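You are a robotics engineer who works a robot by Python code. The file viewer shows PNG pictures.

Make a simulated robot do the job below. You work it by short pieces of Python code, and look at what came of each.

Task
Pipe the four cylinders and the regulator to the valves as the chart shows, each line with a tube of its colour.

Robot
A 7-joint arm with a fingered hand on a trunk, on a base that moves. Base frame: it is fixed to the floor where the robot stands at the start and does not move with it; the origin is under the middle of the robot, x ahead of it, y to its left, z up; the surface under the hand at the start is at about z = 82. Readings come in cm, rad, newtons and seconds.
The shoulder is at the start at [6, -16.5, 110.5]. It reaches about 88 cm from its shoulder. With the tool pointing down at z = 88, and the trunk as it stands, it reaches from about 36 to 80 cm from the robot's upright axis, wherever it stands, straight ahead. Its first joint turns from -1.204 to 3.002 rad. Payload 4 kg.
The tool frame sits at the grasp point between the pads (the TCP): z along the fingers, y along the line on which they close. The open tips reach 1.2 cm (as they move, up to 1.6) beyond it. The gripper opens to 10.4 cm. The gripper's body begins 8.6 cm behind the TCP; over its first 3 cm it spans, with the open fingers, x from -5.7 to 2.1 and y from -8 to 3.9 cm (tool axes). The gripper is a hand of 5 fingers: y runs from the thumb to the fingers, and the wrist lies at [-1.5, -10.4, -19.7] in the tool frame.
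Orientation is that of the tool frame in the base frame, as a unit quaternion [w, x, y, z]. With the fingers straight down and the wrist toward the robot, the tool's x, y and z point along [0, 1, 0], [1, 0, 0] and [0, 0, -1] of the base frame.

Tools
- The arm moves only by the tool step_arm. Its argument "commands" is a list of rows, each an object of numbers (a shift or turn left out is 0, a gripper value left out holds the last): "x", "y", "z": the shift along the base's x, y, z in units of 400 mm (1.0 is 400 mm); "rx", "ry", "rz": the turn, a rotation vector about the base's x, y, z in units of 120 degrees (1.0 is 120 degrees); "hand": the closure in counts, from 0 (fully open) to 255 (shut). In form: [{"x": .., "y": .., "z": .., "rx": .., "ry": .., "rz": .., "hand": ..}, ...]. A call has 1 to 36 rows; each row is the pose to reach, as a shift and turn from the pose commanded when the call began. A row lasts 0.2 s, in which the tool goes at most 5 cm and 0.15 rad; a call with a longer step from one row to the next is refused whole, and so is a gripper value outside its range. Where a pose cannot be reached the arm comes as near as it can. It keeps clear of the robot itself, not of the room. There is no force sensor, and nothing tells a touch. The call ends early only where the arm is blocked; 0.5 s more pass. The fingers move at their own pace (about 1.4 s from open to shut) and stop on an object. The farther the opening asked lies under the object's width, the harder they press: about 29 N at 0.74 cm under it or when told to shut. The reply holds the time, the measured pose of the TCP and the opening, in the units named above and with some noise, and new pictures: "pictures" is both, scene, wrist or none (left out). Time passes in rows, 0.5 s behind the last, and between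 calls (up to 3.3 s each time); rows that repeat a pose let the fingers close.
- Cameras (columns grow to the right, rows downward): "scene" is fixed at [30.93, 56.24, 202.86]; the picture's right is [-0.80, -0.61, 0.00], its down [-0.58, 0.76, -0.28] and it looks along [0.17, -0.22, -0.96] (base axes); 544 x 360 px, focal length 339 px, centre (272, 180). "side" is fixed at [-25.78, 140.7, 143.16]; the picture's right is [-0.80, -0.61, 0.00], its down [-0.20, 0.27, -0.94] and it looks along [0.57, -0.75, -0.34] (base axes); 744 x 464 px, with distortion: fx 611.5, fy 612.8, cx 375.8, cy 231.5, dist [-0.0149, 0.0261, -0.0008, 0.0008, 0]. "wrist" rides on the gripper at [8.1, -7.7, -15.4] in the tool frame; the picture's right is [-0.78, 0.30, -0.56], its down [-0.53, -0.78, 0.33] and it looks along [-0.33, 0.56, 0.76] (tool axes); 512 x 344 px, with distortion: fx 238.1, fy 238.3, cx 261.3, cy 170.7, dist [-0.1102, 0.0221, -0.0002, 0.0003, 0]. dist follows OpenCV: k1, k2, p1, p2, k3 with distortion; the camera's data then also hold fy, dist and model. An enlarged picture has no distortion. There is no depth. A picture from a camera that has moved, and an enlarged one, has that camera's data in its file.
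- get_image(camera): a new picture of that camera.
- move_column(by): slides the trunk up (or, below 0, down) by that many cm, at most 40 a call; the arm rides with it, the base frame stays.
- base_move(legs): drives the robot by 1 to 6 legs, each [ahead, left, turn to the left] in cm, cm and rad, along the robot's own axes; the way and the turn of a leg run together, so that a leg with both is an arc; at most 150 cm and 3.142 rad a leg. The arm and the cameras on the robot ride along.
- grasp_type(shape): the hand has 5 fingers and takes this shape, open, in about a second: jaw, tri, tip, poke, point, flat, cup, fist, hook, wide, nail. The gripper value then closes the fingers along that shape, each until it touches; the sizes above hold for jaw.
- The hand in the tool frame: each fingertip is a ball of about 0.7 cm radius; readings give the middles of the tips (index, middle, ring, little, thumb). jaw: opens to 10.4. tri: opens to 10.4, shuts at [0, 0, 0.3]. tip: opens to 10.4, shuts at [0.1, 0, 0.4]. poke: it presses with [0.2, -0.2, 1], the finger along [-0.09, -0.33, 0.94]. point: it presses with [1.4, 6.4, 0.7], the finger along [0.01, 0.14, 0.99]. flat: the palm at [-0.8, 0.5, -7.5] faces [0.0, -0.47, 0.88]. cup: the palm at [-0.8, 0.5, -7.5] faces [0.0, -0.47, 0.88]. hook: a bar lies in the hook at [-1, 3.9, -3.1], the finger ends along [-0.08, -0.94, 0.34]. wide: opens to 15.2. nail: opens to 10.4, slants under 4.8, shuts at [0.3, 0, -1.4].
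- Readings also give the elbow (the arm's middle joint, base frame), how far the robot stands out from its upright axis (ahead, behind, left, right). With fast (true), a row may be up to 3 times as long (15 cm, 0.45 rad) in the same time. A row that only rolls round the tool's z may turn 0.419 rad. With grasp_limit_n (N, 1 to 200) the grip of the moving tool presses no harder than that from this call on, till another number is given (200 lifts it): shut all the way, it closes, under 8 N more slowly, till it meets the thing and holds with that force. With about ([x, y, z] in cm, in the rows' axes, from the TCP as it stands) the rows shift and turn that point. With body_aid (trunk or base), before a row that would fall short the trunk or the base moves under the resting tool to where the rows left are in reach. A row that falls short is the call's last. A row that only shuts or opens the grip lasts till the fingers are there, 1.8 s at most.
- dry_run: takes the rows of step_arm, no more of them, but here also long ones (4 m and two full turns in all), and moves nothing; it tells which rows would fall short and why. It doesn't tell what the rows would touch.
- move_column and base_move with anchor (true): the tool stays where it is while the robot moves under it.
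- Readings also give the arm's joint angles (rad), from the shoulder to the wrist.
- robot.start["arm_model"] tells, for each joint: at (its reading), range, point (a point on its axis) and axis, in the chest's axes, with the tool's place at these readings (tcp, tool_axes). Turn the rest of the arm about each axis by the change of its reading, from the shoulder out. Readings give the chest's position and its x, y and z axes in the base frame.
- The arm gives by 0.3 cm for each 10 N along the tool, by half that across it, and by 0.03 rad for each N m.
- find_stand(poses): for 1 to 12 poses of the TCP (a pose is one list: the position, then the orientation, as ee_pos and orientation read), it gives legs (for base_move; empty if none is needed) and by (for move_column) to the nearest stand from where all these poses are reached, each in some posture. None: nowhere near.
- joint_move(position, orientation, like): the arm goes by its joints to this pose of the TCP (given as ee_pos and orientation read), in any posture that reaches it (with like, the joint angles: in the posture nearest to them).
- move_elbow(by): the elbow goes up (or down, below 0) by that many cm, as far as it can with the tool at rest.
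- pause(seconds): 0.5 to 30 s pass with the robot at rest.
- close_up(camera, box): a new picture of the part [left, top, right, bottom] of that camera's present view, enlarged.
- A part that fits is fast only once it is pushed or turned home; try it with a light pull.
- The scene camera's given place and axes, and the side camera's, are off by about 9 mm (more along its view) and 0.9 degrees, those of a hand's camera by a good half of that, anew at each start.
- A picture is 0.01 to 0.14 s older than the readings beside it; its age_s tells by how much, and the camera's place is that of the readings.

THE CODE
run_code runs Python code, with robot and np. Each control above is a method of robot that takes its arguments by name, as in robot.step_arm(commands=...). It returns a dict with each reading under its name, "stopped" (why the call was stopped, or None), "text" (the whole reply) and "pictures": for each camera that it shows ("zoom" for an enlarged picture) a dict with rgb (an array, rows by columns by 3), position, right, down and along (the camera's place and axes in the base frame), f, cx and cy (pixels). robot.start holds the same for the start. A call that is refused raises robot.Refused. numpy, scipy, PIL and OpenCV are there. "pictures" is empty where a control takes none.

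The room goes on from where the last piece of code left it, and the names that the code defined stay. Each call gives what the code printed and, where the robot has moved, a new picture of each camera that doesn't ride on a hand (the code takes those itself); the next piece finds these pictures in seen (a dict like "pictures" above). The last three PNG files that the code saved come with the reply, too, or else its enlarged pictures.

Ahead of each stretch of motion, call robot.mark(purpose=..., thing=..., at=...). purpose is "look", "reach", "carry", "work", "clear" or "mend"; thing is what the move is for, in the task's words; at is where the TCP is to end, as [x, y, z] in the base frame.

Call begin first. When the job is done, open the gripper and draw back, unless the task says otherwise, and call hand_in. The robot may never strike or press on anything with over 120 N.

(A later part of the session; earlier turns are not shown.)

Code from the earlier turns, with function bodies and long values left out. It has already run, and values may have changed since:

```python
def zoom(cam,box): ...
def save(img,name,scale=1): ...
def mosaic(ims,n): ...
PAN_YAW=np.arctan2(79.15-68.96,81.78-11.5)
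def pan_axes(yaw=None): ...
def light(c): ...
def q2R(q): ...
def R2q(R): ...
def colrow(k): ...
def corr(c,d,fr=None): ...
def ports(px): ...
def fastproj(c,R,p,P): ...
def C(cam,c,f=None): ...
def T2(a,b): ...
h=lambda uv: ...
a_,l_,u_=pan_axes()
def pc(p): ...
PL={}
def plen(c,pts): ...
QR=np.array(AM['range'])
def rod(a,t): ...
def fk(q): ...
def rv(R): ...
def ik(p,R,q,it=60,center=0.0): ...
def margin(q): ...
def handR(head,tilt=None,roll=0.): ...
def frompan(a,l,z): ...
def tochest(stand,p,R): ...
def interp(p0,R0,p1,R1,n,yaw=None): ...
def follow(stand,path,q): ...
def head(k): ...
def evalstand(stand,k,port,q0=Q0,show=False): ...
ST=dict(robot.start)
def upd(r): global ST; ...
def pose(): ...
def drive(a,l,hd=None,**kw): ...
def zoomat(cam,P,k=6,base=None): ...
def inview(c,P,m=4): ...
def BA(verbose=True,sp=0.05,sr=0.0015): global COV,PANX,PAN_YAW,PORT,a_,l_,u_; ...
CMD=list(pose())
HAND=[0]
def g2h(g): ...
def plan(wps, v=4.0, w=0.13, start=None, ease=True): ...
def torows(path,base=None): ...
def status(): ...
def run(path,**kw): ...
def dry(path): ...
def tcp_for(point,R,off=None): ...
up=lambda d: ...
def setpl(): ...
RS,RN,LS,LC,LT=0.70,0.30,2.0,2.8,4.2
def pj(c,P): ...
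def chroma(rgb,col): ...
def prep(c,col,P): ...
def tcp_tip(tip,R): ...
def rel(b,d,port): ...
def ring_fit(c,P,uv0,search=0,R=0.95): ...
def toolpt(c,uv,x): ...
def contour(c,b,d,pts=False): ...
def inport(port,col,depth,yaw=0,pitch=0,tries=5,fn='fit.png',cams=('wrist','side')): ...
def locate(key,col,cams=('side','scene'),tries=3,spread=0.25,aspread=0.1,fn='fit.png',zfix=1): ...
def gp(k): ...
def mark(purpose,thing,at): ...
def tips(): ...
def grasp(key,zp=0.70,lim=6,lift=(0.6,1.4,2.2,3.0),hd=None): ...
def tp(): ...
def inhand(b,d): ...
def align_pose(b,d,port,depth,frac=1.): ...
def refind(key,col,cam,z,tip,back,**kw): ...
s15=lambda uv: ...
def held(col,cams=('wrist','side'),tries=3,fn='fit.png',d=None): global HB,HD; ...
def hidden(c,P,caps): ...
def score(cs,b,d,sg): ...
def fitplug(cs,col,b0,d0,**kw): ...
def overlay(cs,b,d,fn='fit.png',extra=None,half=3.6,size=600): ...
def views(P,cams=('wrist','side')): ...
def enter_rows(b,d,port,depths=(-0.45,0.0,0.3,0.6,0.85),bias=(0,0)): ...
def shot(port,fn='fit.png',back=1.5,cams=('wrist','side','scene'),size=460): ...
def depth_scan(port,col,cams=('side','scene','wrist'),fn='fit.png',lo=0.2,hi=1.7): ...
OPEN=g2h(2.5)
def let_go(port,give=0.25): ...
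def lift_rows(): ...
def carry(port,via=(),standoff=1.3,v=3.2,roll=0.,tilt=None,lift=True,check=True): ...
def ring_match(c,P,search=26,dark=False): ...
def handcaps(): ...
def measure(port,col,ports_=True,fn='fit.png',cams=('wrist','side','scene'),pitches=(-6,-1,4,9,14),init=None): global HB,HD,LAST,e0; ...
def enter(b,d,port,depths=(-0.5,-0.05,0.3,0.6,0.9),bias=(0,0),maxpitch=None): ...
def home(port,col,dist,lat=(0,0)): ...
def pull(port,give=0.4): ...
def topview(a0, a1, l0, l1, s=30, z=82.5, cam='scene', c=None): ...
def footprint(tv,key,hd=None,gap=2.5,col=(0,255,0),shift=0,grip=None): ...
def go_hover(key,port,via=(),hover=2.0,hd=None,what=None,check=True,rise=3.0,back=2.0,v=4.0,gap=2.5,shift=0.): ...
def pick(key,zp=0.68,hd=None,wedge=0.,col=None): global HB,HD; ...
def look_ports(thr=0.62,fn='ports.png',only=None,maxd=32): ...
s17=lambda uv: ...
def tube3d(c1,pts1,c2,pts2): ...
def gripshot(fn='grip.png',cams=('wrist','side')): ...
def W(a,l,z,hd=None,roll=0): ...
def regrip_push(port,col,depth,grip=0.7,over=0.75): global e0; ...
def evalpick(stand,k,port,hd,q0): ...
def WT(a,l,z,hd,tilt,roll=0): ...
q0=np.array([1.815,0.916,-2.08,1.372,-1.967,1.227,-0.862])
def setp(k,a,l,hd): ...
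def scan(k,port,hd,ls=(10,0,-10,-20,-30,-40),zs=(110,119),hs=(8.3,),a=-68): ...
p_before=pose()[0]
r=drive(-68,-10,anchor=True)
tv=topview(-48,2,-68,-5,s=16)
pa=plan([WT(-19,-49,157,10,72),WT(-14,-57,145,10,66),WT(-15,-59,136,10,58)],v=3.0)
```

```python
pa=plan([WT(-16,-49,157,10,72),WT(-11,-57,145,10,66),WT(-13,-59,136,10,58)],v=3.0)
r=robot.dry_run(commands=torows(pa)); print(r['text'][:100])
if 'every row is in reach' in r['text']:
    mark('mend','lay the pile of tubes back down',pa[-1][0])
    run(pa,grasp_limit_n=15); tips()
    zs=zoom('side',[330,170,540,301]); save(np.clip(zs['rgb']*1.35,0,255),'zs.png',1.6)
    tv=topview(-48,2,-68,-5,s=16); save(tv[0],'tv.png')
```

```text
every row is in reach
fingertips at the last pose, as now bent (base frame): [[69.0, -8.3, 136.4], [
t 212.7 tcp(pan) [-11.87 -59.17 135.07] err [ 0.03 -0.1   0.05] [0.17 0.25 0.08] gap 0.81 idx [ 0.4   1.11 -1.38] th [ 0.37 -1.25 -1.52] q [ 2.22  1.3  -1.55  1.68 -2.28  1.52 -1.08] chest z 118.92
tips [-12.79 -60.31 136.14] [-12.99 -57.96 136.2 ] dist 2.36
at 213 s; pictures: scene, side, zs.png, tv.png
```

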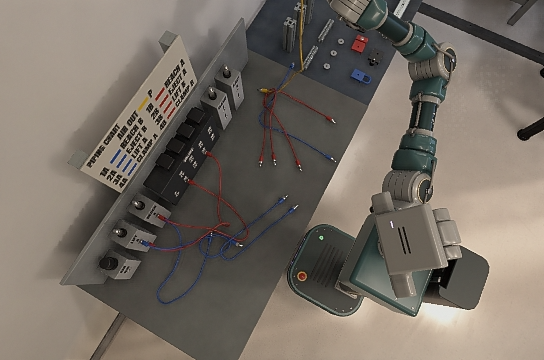

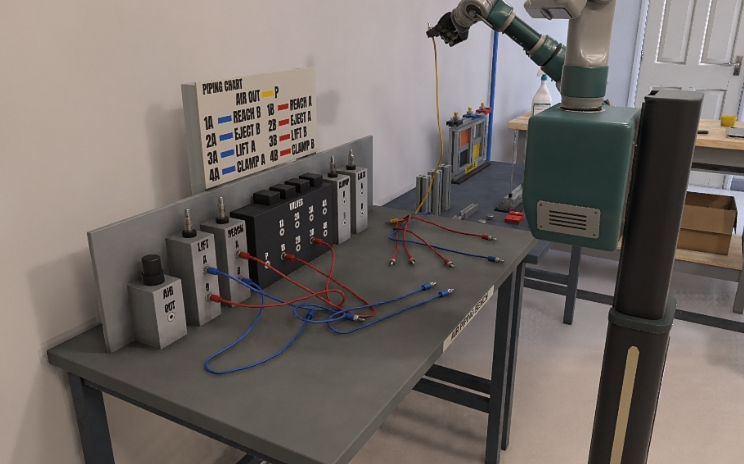

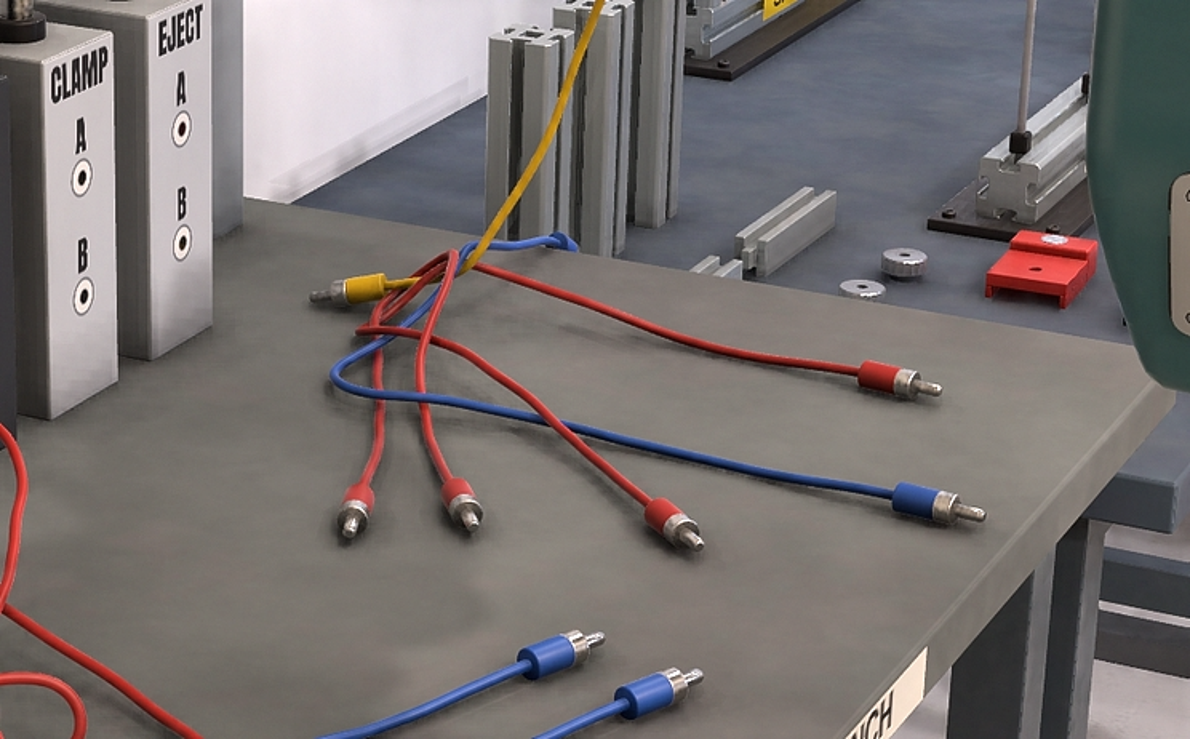

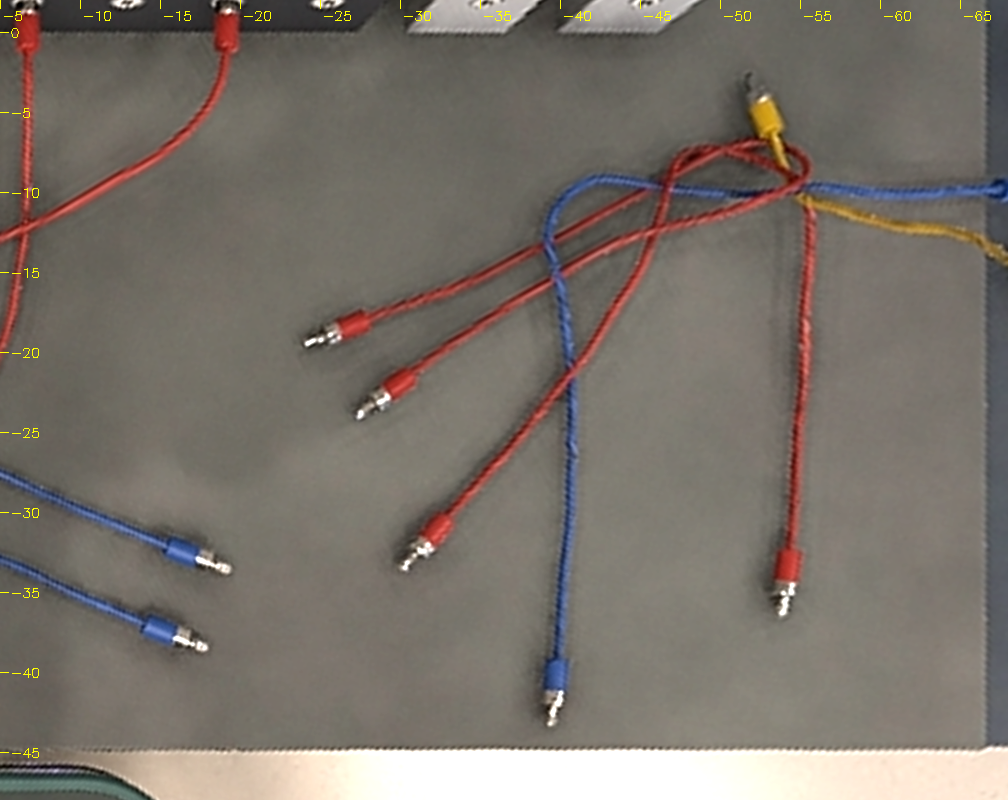

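```python
mark('mend','lay the yellow tube down beside the pile',tcp_for(frompan(-18,-62,83),handR(PAN_YAW)))
r=upd(robot.move_column(by=-5)); CMD[0]=CMD[0]+up(-5); status()
pa=plan([WT(-28,-62,118,10,42),WT(-33,-63,104,10,28),WT(-24,-62.5,91,10,22),WT(-18.5,-62,85,10,22)],v=3.5)
r=robot.dry_run(commands=torows(pa)); print(r['text'][:200])
if 'every row is in reach' in r['text']:
    run(pa,grasp_limit_n=15); tips()
    zs=zoom('side',[360,170,560,295]); save(np.clip(zs['rgb']*1.35,0,255),'zs.png',1.8)
    tv=topview(-48,2,-75,-15,s=16); save(tv[0],'tv.png')
```

```text
t 214.6 tcp(pan) [-11.92 -59.12 130.11] err [-0.03 -0.06  0.09] [0.17 0.25 0.08] gap 0.81 idx [ 0.4   1.11 -1.38] th [ 0.37 -1.25 -1.52] q [ 2.24  1.3  -1.57  1.68 -2.27  1.52 -1.08] chest z 113.96
every row is in reach
fingertips at the last pose, as now bent (base frame): [[63.8, -12.2, 84.9], [60.9, -11.5, 88.6], [59.0, -11.6, 88.6], [57.7, -11.8, 88.6], [63.4, -10.0, 85.0]]
t 219.3 tcp(pan) [-18.42 -61.98  83.51] err [-0.26  0.07 -0.04] [-0.04  0.35  0.29] gap 0.76 idx [ 0.34  1.   -1.24] th [ 0.24 -1.38 -1.54] q [ 1.82  1.42 -2.23  1.78 -2.42  1.19 -0.8 ] chest z 113.65
tips [-18.53 -62.99  84.79] [-18.81 -60.62  85.03] dist 2.40
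at 219 s; pictures: scene, side, zs.png, tv.png
```

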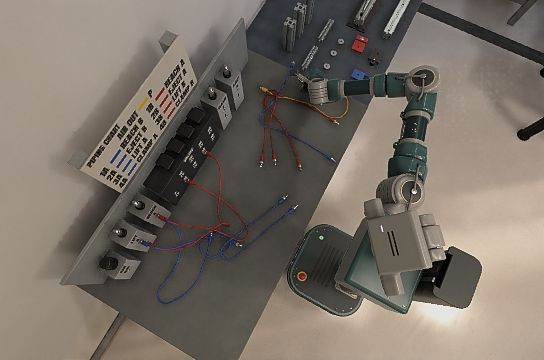

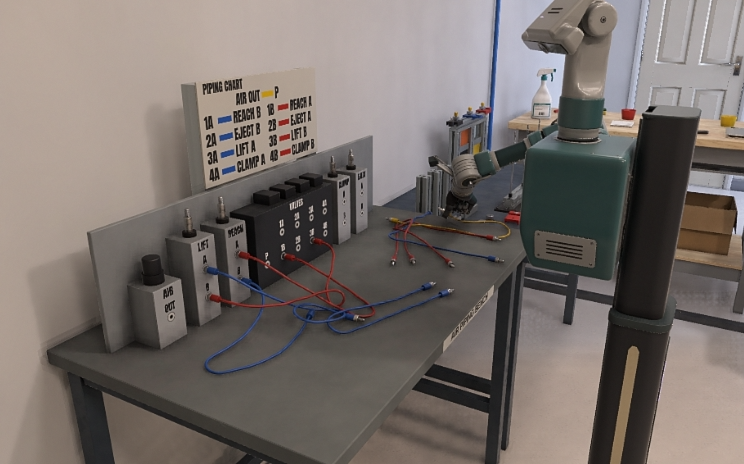

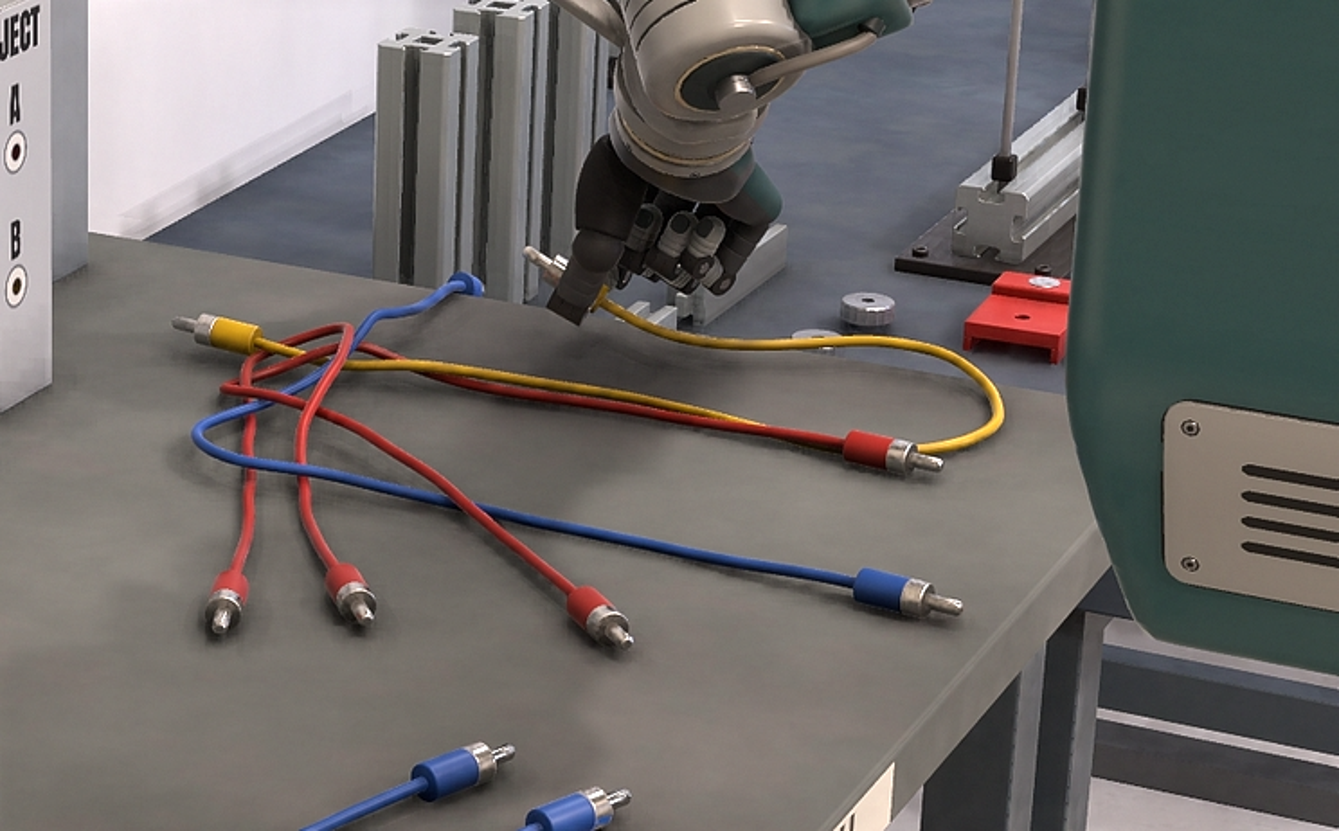

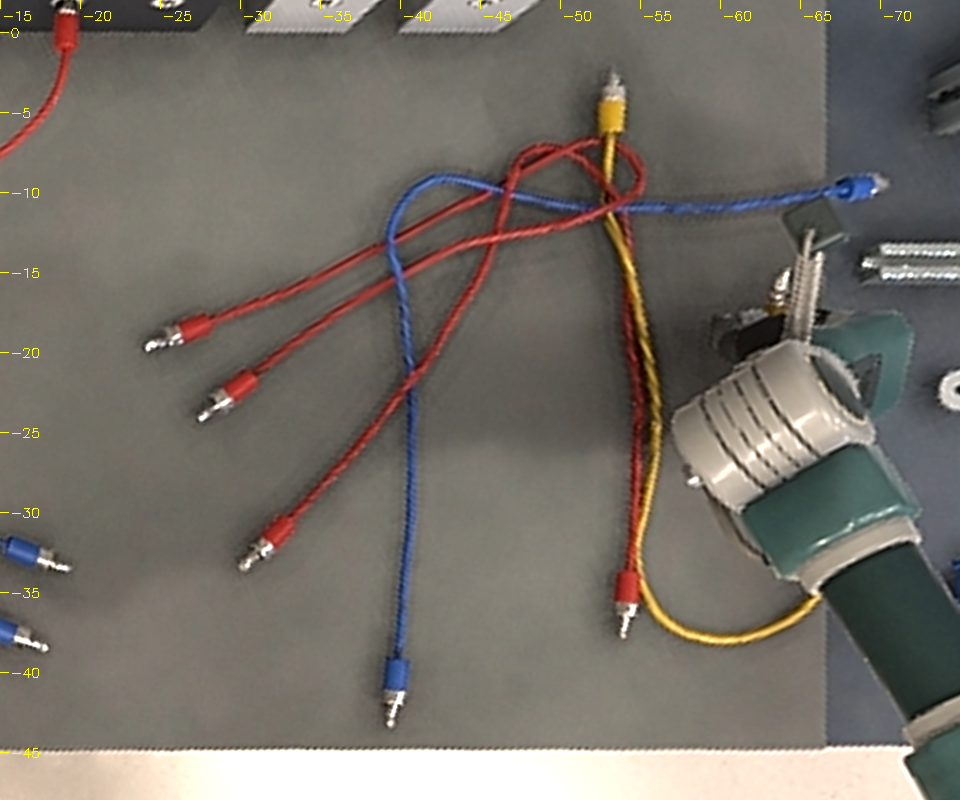

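```python
zs=zoomat('side',frompan(-9,-53,84),k=9); save(np.clip(zs['rgb']*1.4,0,255),'zs.png',2)
zt=zoomat('scene',frompan(-10,-53,84),k=10); save(np.clip(zt['rgb']*1.4,0,255),'zt.png',2)
zw=zoomat('wrist',frompan(-9,-53,84),k=2); save(np.clip(zw['rgb']*1.3,0,255),'w.png',2)
```

```text
at 219 s; pictures: zs.png, zt.png, w.png
```

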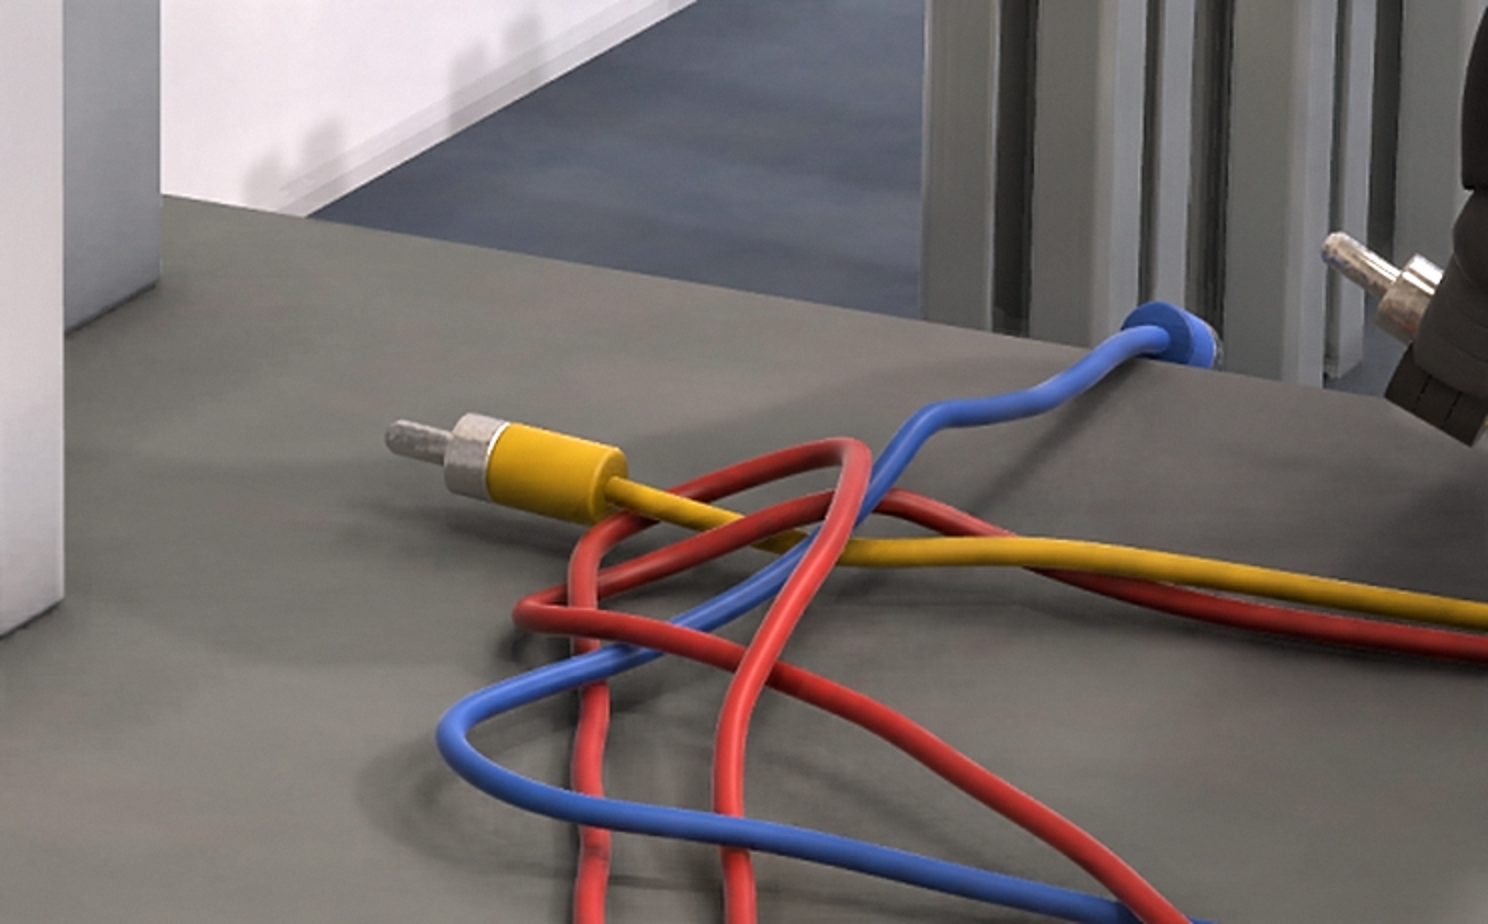

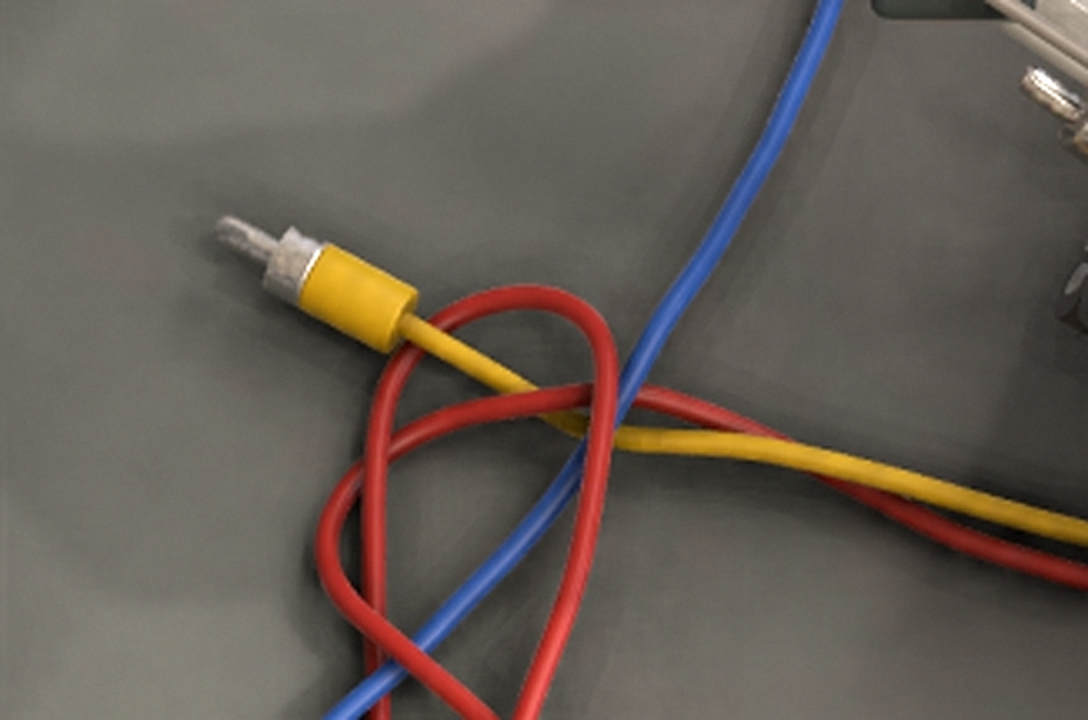

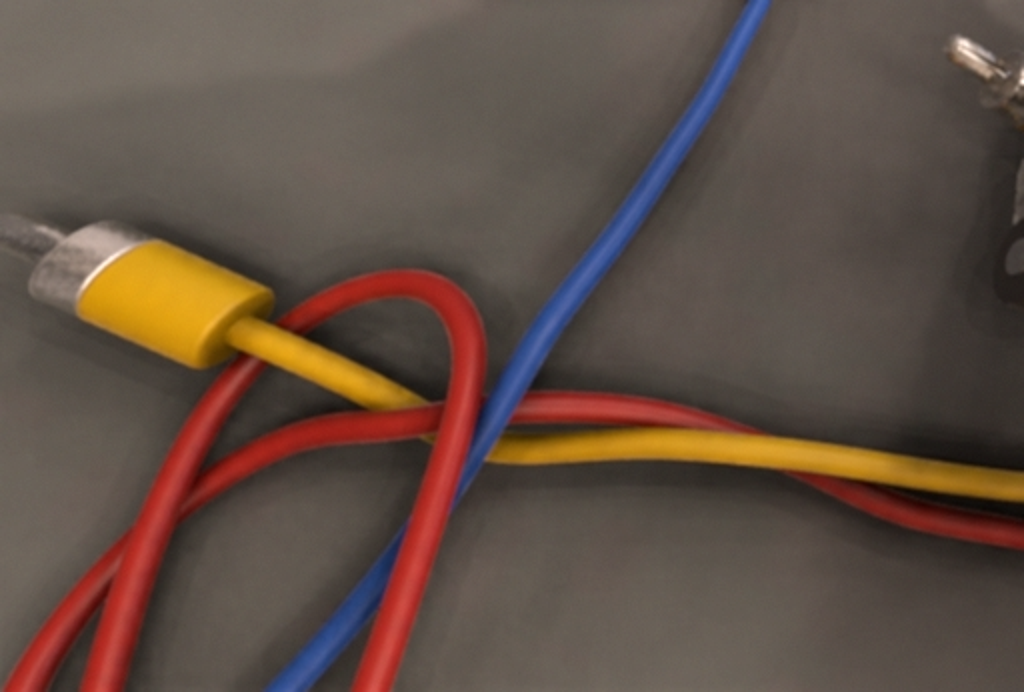

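```python
def setbt(k,b,t): 
    b=frompan(*b,82.7); d=frompan(*t,82.7)-b; d/=np.linalg.norm(d); PL[k]=(b+LT*d,b)
setbt('R2b',(-21.7,-30.9),(-24.3,-27.4)); locate('R2b','R',fn='f2.png')
setbt('R3a',(-30.6,-33.2),(-33.6,-30.1)); locate('R3a','R',fn='f3.png')
setbt('R2a',(-18.1,-28.2),(-19.7,-24.2)); locate('R2a','R')
x,y,th=ST['robot x, y, heading']
for k,p in (('R2a','CLAMPB'),('R2b','4B'),('R3a','2B')):
    print(k,[(hd,evalpick((x,y,th,113.7),k,p,np.radians(hd),q0)[0]) for hd in (115,120,125,130,135,140,145)])
```

```text
R2b score 94 back [-21.69 -30.54  82.7 ] head 136.9 pitch 0.0
R3a score 94 back [-30.68 -32.9   82.7 ] head 143.6 pitch 0.0
R2a score 92 back [-18.31 -27.84  82.7 ] head 119.0 pitch 0.0
R2a [(115, 0.34), (120, 0.2), (125, 0.0), (130, None), (135, None), (140, None), (145, None)]
R2b [(115, 0.29), (120, 0.11), (125, None), (130, None), (135, None), (140, None), (145, None)]
R3a [(115, 0.19), (120, 0.03), (125, None), (130, None), (135, None), (140, None), (145, None)]
at 219 s; pictures: f2.png, f3.png, fit.png
```

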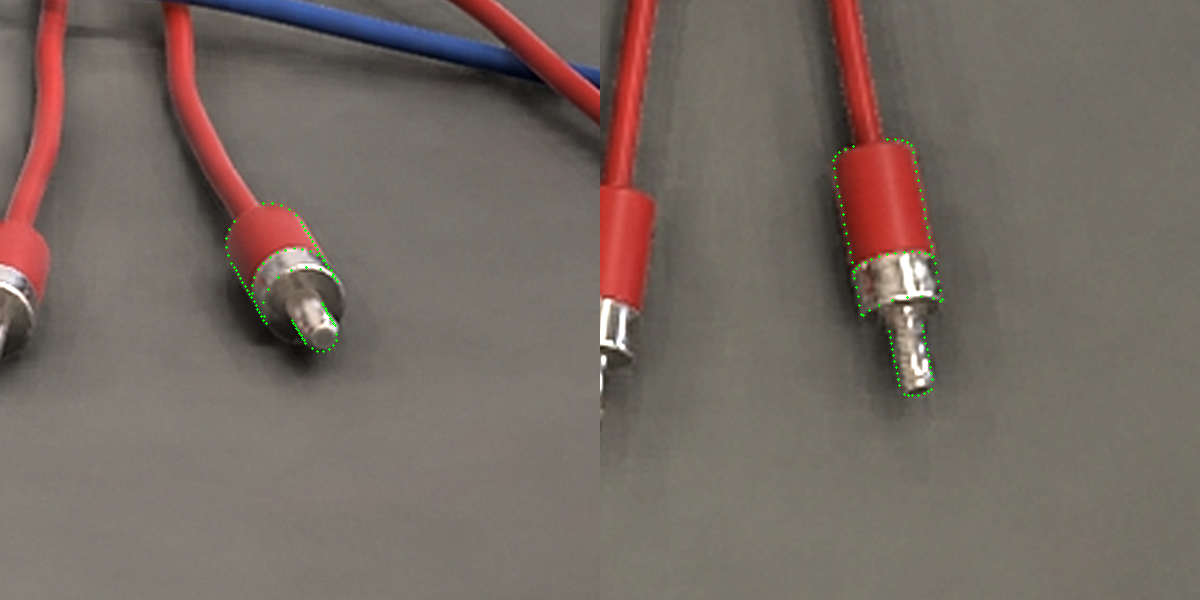

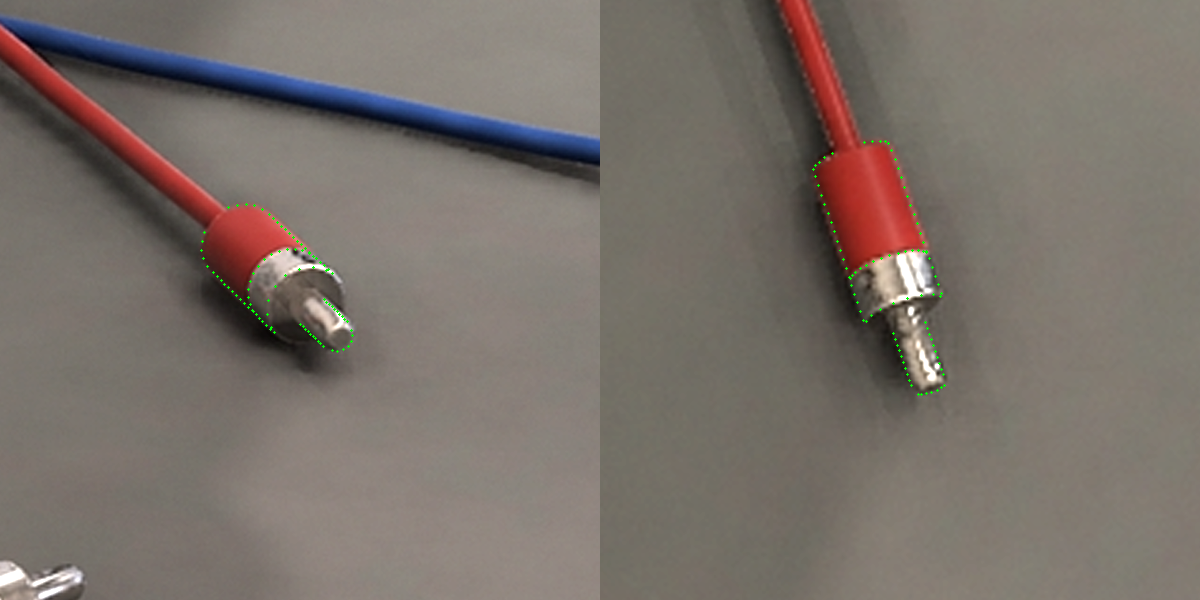

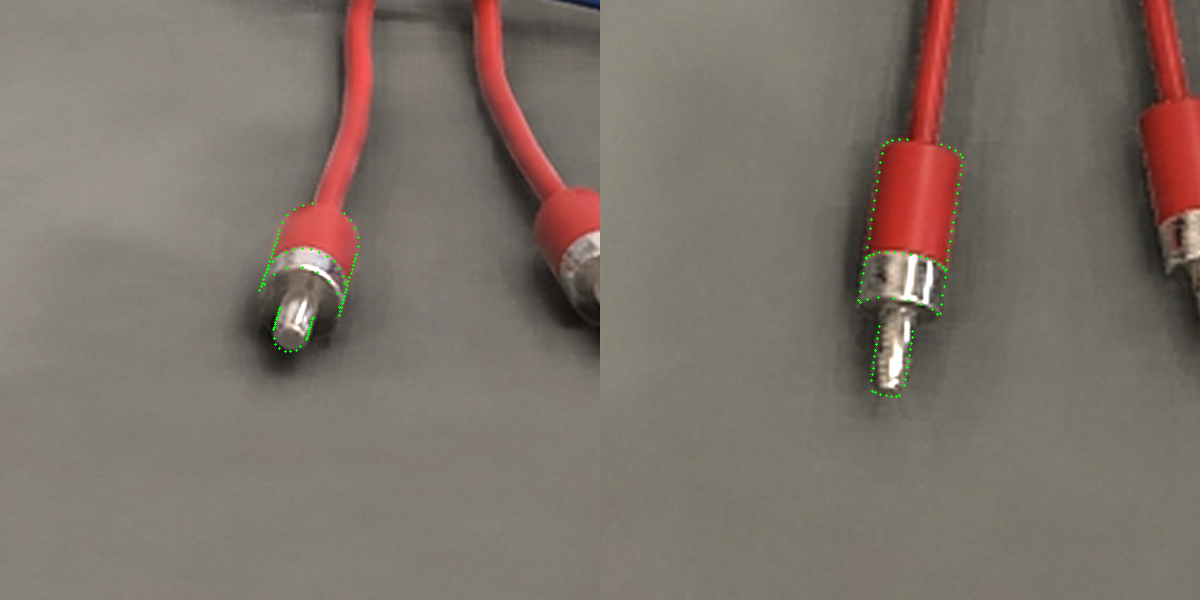

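```python
setbt('B1b',(-39.2,-39.8),(-43.4,-39.4)); locate('B1b','B',fn='f2.png')
setbt('R3b',(-33.7,-54.2),(-37.8,-53.9)); locate('R3b','R',fn='f3.png')
setp('B1a',-10,-56,-80)
def hdu(k): 
    x=np.degrees(head(k)); return x+360 if x<-150 else x
jobs=[('R2b','4B'),('R2a','CLAMPB'),('R3a','2B'),('B1b','2A'),('B1a','EJECTB'),('R3b','EJECTA')]
for hh in (30,40,50):
  for a,l in ((-68,0),(-68,-12),(-68,-24),(-74,-12),(-74,-24),(-74,-36)):
    st=(*frompan(a,l,0)[:2],np.radians(hh),113.7)
    print(hh,a,l,[(k,evalpick(st,k,p,np.radians(hdu(k)),q0)[0]) for k,p in jobs])
```

```text
B1b score 105 back [-39.28 -39.74  82.7 ] head -178.7 pitch 0.0
R3b score 98 back [-33.81 -54.18  82.7 ] head -178.8 pitch 0.0
30 -68 0 [('R2b', 0.32), ('R2a', 0.36), ('R3a', 0.21), ('B1b', 0.11), ('B1a', None), ('R3b', None)]
30 -68 -12 [('R2b', None), ('R2a', 0.25), ('R3a', 0.13), ('B1b', 0.1), ('B1a', 0.15), ('R3b', None)]
30 -68 -24 [('R2b', 0.21), ('R2a', 0.21), ('R3a', 0.1), ('B1b', None), ('B1a', 0.12), ('R3b', None)]
30 -74 -12 [('R2b', None), ('R2a', 0.19), ('R3a', None), ('B1b', None), ('B1a', None), ('R3b', None)]
30 -74 -24 [('R2b', 0.04), ('R2a', 0.3), ('R3a', None), ('B1b', None), ('B1a', 0.08), ('R3b', None)]
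30 -74 -36 [('R2b', 0.31), ('R2a', 0.3), ('R3a', None), ('B1b', None), ('B1a', 0.06), ('R3b', None)]
40 -68 0 [('R2b', 0.26), ('R2a', 0.27), ('R3a', 0.14), ('B1b', 0.17), ('B1a', None), ('R3b', 0.18)]
40 -68 -12 [('R2b', 0.17), ('R2a', 0.16), ('R3a', 0.05), ('B1b', 0.06), ('B1a', 0.15), ('R3b', 0.18)]
40 -68 -24 [('R2b', 0.15), ('R2a', 0.15), ('R3a', 0.0), ('B1b', None), ('B1a', 0.11), ('R3b', 0.19)]
40 -74 -12 [('R2b', None), ('R2a', 0.0), ('R3a', 0.21), ('B1b', 0.22), ('B1a', None), ('R3b', None)]
40 -74 -24 [('R2b', None), ('R2a', 0.28), ('R3a', 0.18), ('B1b', None), ('B1a', 0.1), ('R3b', 0.22)]
40 -74 -36 [('R2b', 0.28), ('R2a', 0.27), ('R3a', None), ('B1b', None), ('B1a', 0.09), ('R3b', None)]
50 -68 0 [('R2b', 0.19), ('R2a', 0.25), ('R3a', 0.12), ('B1b', 0.1), ('B1a', None), ('R3b', 0.04)]
50 -68 -12 [('R2b', 0.11), ('R2a', 0.1), ('R3a', 0.0), ('B1b', 0.04), ('B1a', 0.25), ('R3b', 0.17)]
50 -68 -24 [('R2b', 0.06), ('R2a', 0.04), ('R3a', None), ('B1b', None), ('B1a', 0.12), ('R3b', 0.17)]
50 -74 -12 [('R2b', 0.25), ('R2a', 0.25), ('R3a', 0.14), ('B1b', 0.2), ('B1a', None), ('R3b', 0.29)]
50 -74 -24 [('R2b', 0.22), ('R2a', 0.21), ('R3a', 0.1), ('B1b', 0.13), ('B1a', 0.12), ('R3b', 0.27)]
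50 -74 -36 [('R2b', 0.25), ('R2a', 0.24), ('R3a', 0.14), ('B1b', 0.12), ('B1a', 0.09), ('R3b', 0.19)]
at 219 s; pictures: f2.png, f3.png
```

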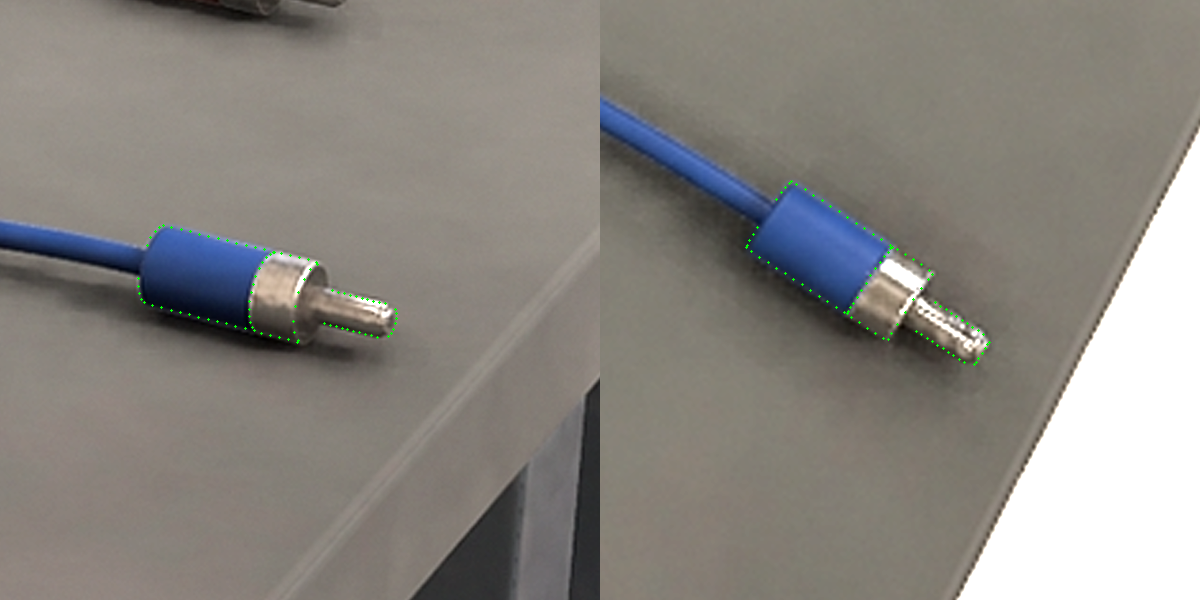

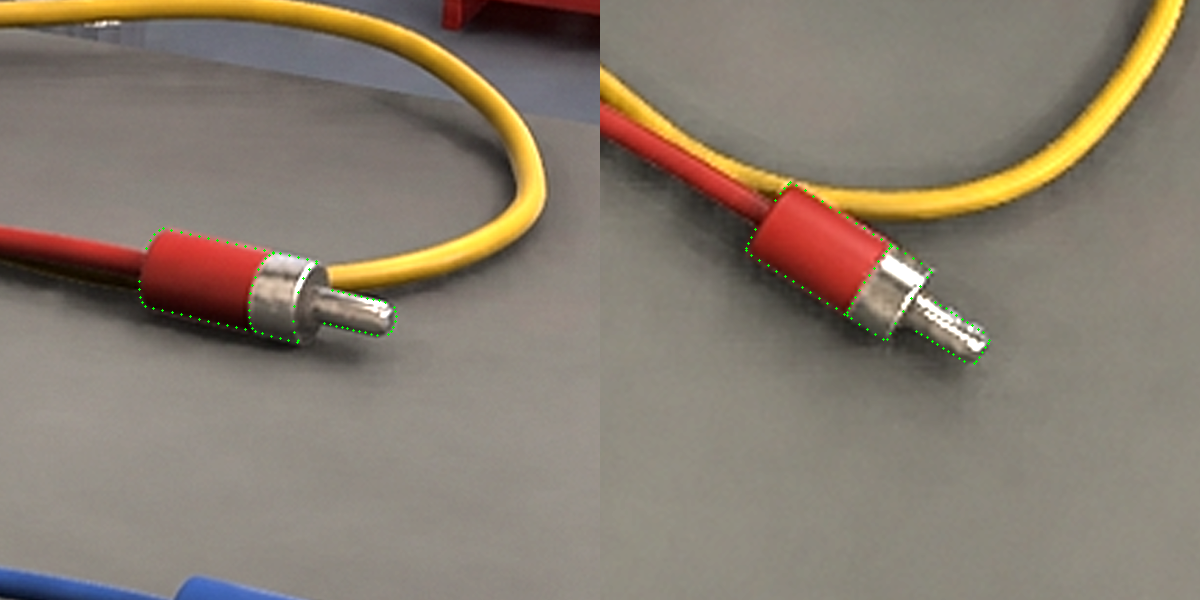

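```python
def prepose(p,R,a,l,hd):
    # where the tool must be now so that the drive to (a,l,hd) brings it to p,R
    x,y,th=ST['robot x, y, heading']; t=frompan(a,l,0); Rz=rod(u_,th-hd)
    return np.array([x,y,0])+Rz@(p-t),Rz@R
stand=(-71,-14,np.radians(42))
st=(*frompan(stand[0],stand[1],0)[:2],stand[2],113.7)
print([(k,evalpick(st,k,p,np.radians(hdu(k)),q0)[0]) for k,p in jobs])
Rg=handR(head('R2b')); pg=tcp_for(gp('R2b'),Rg)
pp,Rp=prepose(pg+up(7),Rg,*stand); print(pc(pp))
pd,Rd=WT(-18.5,-61.2,83.05,10,22)
pa=plan([(pd,Rd)],v=1.5)+[(pd,Rd,OPEN)]*2
HAND[0]=OPEN; pb=plan([(pd+up(4),Rd),(pp,Rp,g2h(2.2))],start=(pd,Rd)); HAND[0]=255
r=robot.dry_run(commands=torows(pa+pb)); print(r['text'][:200])
if 'every row is in reach' in r['text']:
    run(pa); mark('reach','red tube, first plug',pg); run(pb)
    tv=topview(-48,2,-75,-15,s=16); save(tv[0],'tv.png')
```

```text
[('R2b', 0.22), ('R2a', 0.22), ('R3a', 0.11), ('B1b', 0.12), ('B1a', 0.15), ('R3b', 0.2)]
[-36.86 -49.79  88.25]
would fall short: row 17, 18, 19 (row 17: joint 7 at its end (1 is at the shoulder); short by 0.8 cm and 0.035 rad; another posture of the arm reaches the last pose; with body_aid the robot looks for
at 219 s; pictures: scene, side
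```

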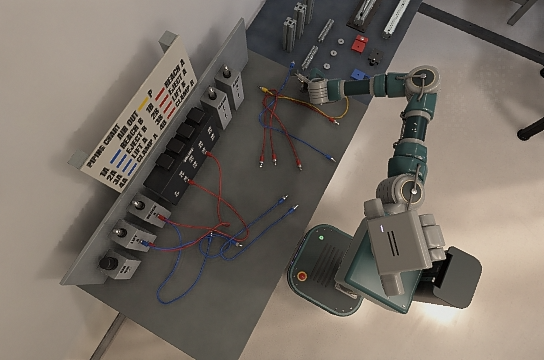

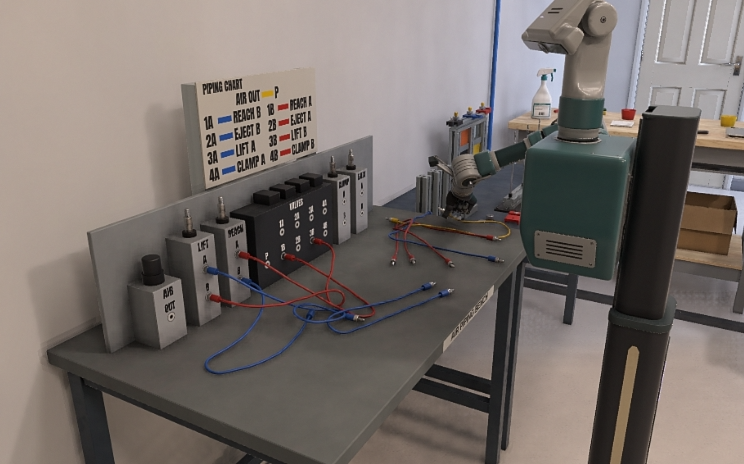

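```python
print(r['text']); print(QR.T)
print(evalpick(st,'R2b','4B',head('R2b'),q0))
x,y,th=ST['robot x, y, heading']; qn=np.array(ST['joint angles'])
o=follow((x,y,th,113.7),[(p,R) for p,R,_ in pa+pb],qn)
for q,e in o[::3]+o[-1:]: print(q,round(e,2),fk(q)[2][3].round(1))
for z in (95,105,110,114,120):
    o=follow((x,y,th,z),[(p,R) for p,R,_ in pa+pb],qn); print(z,o[-1][0],round(o[-1][1],2))
```

```text
would fall short: row 17, 18, 19 (row 17: joint 7 at its end (1 is at the shoulder); short by 0.8 cm and 0.035 rad; another posture of the arm reaches the last pose; with body_aid the robot looks for a place from which the rows are in reach)
fingertips at the last pose, as now bent (base frame): [[44.6, -1.7, 89.5], [44.0, -4.7, 93.3], [44.1, -6.5, 93.3], [44.4, -7.8, 93.3], [42.3, -2.3, 89.7]]
[[-1.15 -0.4  -2.57  0.03 -2.86 -2.01 -3.  ]
 [ 2.97  2.57  2.57  2.51  2.86  2.01  3.  ]]
(0.22, array([-0.22,  2.09, -0.95,  1.97, -2.2 , -0.5 , -2.1 ]))
[ 1.48  1.43 -1.88  1.75 -2.46  1.18 -0.82] 0.0 [ 12.4 -49.6  -1.1]
[ 1.17  1.42 -1.56  1.74 -2.49  1.2  -0.83] 0.0 [ 12.3 -49.6  -2.6]
[ 1.1   1.53 -1.39  1.82 -2.42  1.12 -1.08] 0.0 [  8.9 -50.2  -1.1]
[ 0.95  1.68 -1.27  1.87 -2.28  0.76 -1.46] 0.0 [  4.5 -50.3   1.7]
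[ 0.74  1.84 -1.18  1.91 -1.89  0.41 -2.03] 0.0 [  1.3 -49.5   6.1]
[ 1.28  1.95 -1.63  1.97 -1.29  0.52 -2.98] 0.0 [ -4.6 -48.6   3.1]
[ 2.15  2.21 -2.08  2.04 -1.41  1.12 -3.  ] 9.46 [ -9.6 -44.6 -11.1]
[ 2.15  2.21 -2.08  2.04 -1.41  1.12 -3.  ] 9.46 [ -9.6 -44.6 -11.1]
95 [ 1.99  2.01 -1.46  2.02 -1.16  1.44 -3.  ] 0.54
105 [ 2.13  2.15 -1.83  2.07 -1.32  1.29 -3.  ] 4.85
110 [ 2.14  2.19 -1.97  2.06 -1.38  1.2  -3.  ] 7.44
114 [ 2.15  2.21 -2.09  2.04 -1.41  1.11 -3.  ] 9.62
120 [ 2.18  2.23 -2.27  1.97 -1.45  0.99 -3.  ] 12.99
at 219 s; pictures: none, as the robot has not moved
```

```python
def drystand(stand,k,port,hd,dz=0,verbose=False,first='port'):
    Ri=handR(PAN_YAW); pi=tcp_for(PORT[port]-2*a_,Ri); path=[]
    def leg(s0,s1,n):
        out=[]
        for s in np.linspace(s0,s1,n):
            R=handR(PAN_YAW+(hd-PAN_YAW)*s); P=PORT[port]-2*a_+(gp(k)-PORT[port]+2*a_)*s+up(4*np.sin(np.pi*s))
            p,R=prepose(tcp_for(P,R),R,*stand); out.append((p-up(dz),R,255))
        return out
    path=leg(0,1,7)+leg(1,0,7)[1:]
    t=robot.dry_run(commands=torows(path))['text']
    if verbose: print(t)
    if 'every row is in reach' in t: return 'ok'
    import re
    m=re.search(r'\(row (\d+): ([^;(]*)',t); return '%s:%s'%(m.group(1),m.group(2).replace('joint ','j').replace(' at its end ','')[:14])
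for hh in (20,35,50):
  for a,l in ((-68,-20),(-68,-35),(-70,-50)):
    s_=(a,l,np.radians(hh))
    print(hh,a,l,[(k,drystand(s_,k,p,np.radians(hdu(k)),dz=-6)) for k,p in jobs[:3]])
```

```text
20 -68 -20 [('R2b', 'ok'), ('R2a', 'ok'), ('R3a', '7:j7')]
20 -68 -35 [('R2b', 'ok'), ('R2a', 'ok'), ('R3a', '1:j2')]
20 -70 -50 [('R2b', '1:j2'), ('R2a', 'ok'), ('R3a', '1:j2')]
35 -68 -20 [('R2b', 'ok'), ('R2a', 'ok'), ('R3a', '5:j4')]
35 -68 -35 [('R2b', 'ok'), ('R2a', 'ok'), ('R3a', '6:j4')]
35 -70 -50 [('R2b', '1:the arm is str'), ('R2a', 'ok'), ('R3a', '1:the arm is str')]
50 -68 -20 [('R2b', '7:j7'), ('R2a', 'ok'), ('R3a', '4:j4')]
50 -68 -35 [('R2b', 'ok'), ('R2a', 'ok'), ('R3a', '5:j4')]
50 -70 -50 [('R2b', 'ok'), ('R2a', 'ok'), ('R3a', '1:the arm is str')]
at 219 s; pictures: scene, side
```

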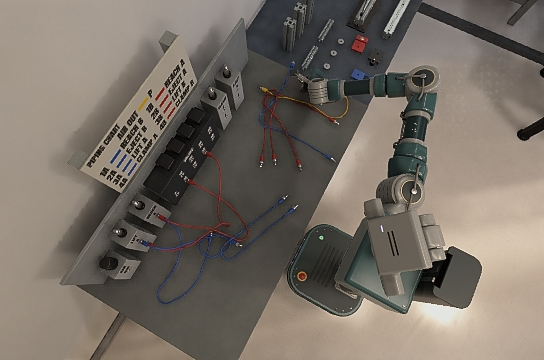

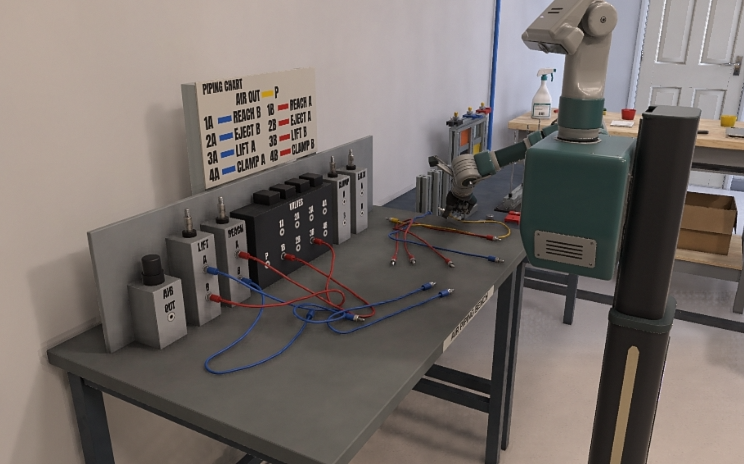

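```python
J2=[('R2b','4B',137),('R2a','CLAMPB',119),('R3a','2B',144),('B1b','2A',-178),('B1a','EJECTB',-80),('R3b','EJECTA',-178)]
for dz in (0,-6):
 for hh in (20,32):
  for a,l in ((-70,-28),(-75,-22),(-75,-30),(-80,-28)):
    s_=(a,l,np.radians(hh))
    print(dz,hh,a,l,[(k,drystand(s_,k,p,np.radians(hd),dz=dz)) for k,p,hd in J2])
```

```text
0 20 -70 -28 [('R2b', 'ok'), ('R2a', 'ok'), ('R3a', 'ok'), ('B1b', '7:j4'), ('B1a', 'ok'), ('R3b', '7:j4')]
0 20 -75 -22 [('R2b', 'ok'), ('R2a', 'ok'), ('R3a', '7:j7'), ('B1b', '7:j4'), ('B1a', '7:the arm is str'), ('R3b', '10:j1, 2')]
0 20 -75 -30 [('R2b', 'ok'), ('R2a', 'ok'), ('R3a', '1:the arm is str'), ('B1b', '1:the arm is str'), ('B1a', '7:j4'), ('R3b', '7:j4')]
0 20 -80 -28 [('R2b', '1:the arm is str'), ('R2a', 'ok'), ('R3a', '1:the arm is str'), ('B1b', '1:the arm is str'), ('B1a', '4:the arm is str'), ('R3b', '7:j7')]
0 32 -70 -28 [('R2b', 'ok'), ('R2a', 'ok'), ('R3a', 'ok'), ('B1b', '6:j4'), ('B1a', 'ok'), ('R3b', '6:j4')]
0 32 -75 -22 [('R2b', '7:j7'), ('R2a', 'ok'), ('R3a', '7:j7'), ('B1b', '6:j4'), ('B1a', 'ok'), ('R3b', '6:j7')]
0 32 -75 -30 [('R2b', 'ok'), ('R2a', 'ok'), ('R3a', '1:the arm is str'), ('B1b', '1:the arm is str'), ('B1a', 'ok'), ('R3b', '6:j7')]
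0 32 -80 -28 [('R2b', 'ok'), ('R2a', 'ok'), ('R3a', '1:the arm is str'), ('B1b', '1:the arm is str'), ('B1a', '6:the arm is str'), ('R3b', '6:j7')]
-6 20 -70 -28 [('R2b', 'ok'), ('R2a', 'ok'), ('R3a', 'ok'), ('B1b', '7:j4'), ('B1a', 'ok'), ('R3b', '7:j4')]
-6 20 -75 -22 [('R2b', 'ok'), ('R2a', 'ok'), ('R3a', '7:j7'), ('B1b', '7:j4'), ('B1a', '7:j6'), ('R3b', '12:j1, 2, 7')]
-6 20 -75 -30 [('R2b', 'ok'), ('R2a', 'ok'), ('R3a', '1:the arm is str'), ('B1b', '1:the arm is str'), ('B1a', 'ok'), ('R3b', '7:j4')]
-6 20 -80 -28 [('R2b', '1:the arm is str'), ('R2a', 'ok'), ('R3a', '1:the arm is str'), ('B1b', '1:the arm is str'), ('B1a', '5:the arm is str'), ('R3b', '7:j7')]
-6 32 -70 -28 [('R2b', 'ok'), ('R2a', 'ok'), ('R3a', 'ok'), ('B1b', '6:j4'), ('B1a', 'ok'), ('R3b', '6:j3, 6')]
-6 32 -75 -22 [('R2b', 'ok'), ('R2a', 'ok'), ('R3a', '7:j7'), ('B1b', '6:j4'), ('B1a', 'ok'), ('R3b', '6:j3, 6')]
-6 32 -75 -30 [('R2b', 'ok'), ('R2a', 'ok'), ('R3a', '1:the arm is str'), ('B1b', '1:the arm is str'), ('B1a', 'ok'), ('R3b', '6:j4')]
-6 32 -80 -28 [('R2b', 'ok'), ('R2a', 'ok'), ('R3a', '1:the arm is str'), ('B1b', '1:the arm is str'), ('B1a', '6:j4, 6'), ('R3b', '6:j7')]
at 219 s; pictures: scene, side
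```

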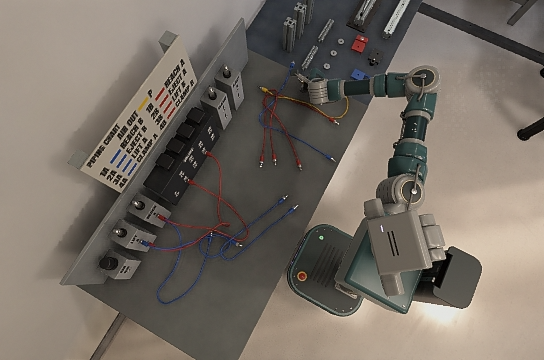

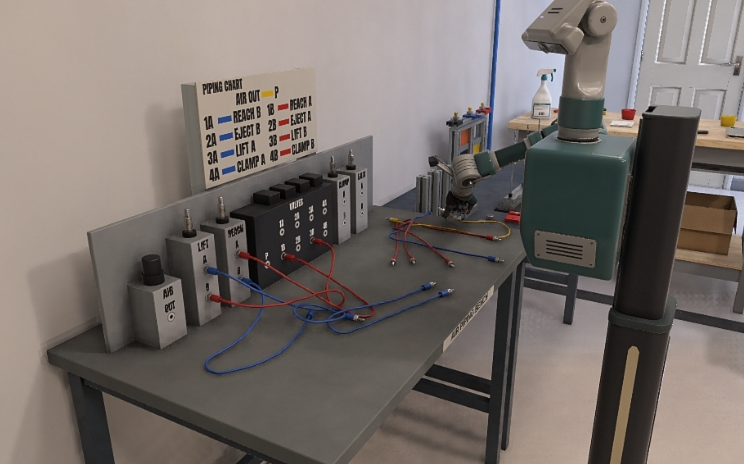

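```python
stand=(-70,-28,np.radians(24))
pp,Rp=prepose(pg+up(7),Rg,*stand); print(pc(pp))
HAND[0]=OPEN; pb=plan([(pd+up(4),Rd),(pp,Rp,g2h(2.2))],start=(pd,Rd)); HAND[0]=255
r=robot.dry_run(commands=torows(pa+pb)); print(r['text'][:200])
if 'every row is in reach' in r['text']:
    run(pa); mark('reach','red tube, first plug',pg); run(pb)
    tv=topview(-48,2,-75,-15,s=16); save(tv[0],'tv.png')
```

```text
[-23.11 -24.31  88.25]
every row is in reach
fingertips at the last pose, as now bent (base frame): [[54.4, 25.8, 89.5], [54.8, 22.8, 93.3], [55.5, 21.1, 93.3], [56.2, 20.0, 93.3], [52.5, 24.5, 89.7]]
t 221.4 tcp(pan) [-18.28 -61.36  81.59] err [-0.1  -0.08 -0.01] [0.08 0.24 0.31] gap 2.58 idx [ 0.19  2.   -1.36] th [ 0.22 -2.05 -1.44] q [ 1.77  1.39 -2.24  1.77 -2.45  1.16 -0.73] chest z 113.65
t 225.5 tcp(pan) [-23.34 -24.57  88.39] err [-0.19 -0.29  0.14] [-0.02 -0.25 -0.02] gap 2.15 idx [ 0.3   1.82 -1.3 ] th [ 0.21 -1.93 -1.46] q [ 1.67  1.29 -1.94  2.15 -1.73  0.59 -2.53] chest z 114.02
at 226 s; pictures: scene, side, tv.png
```

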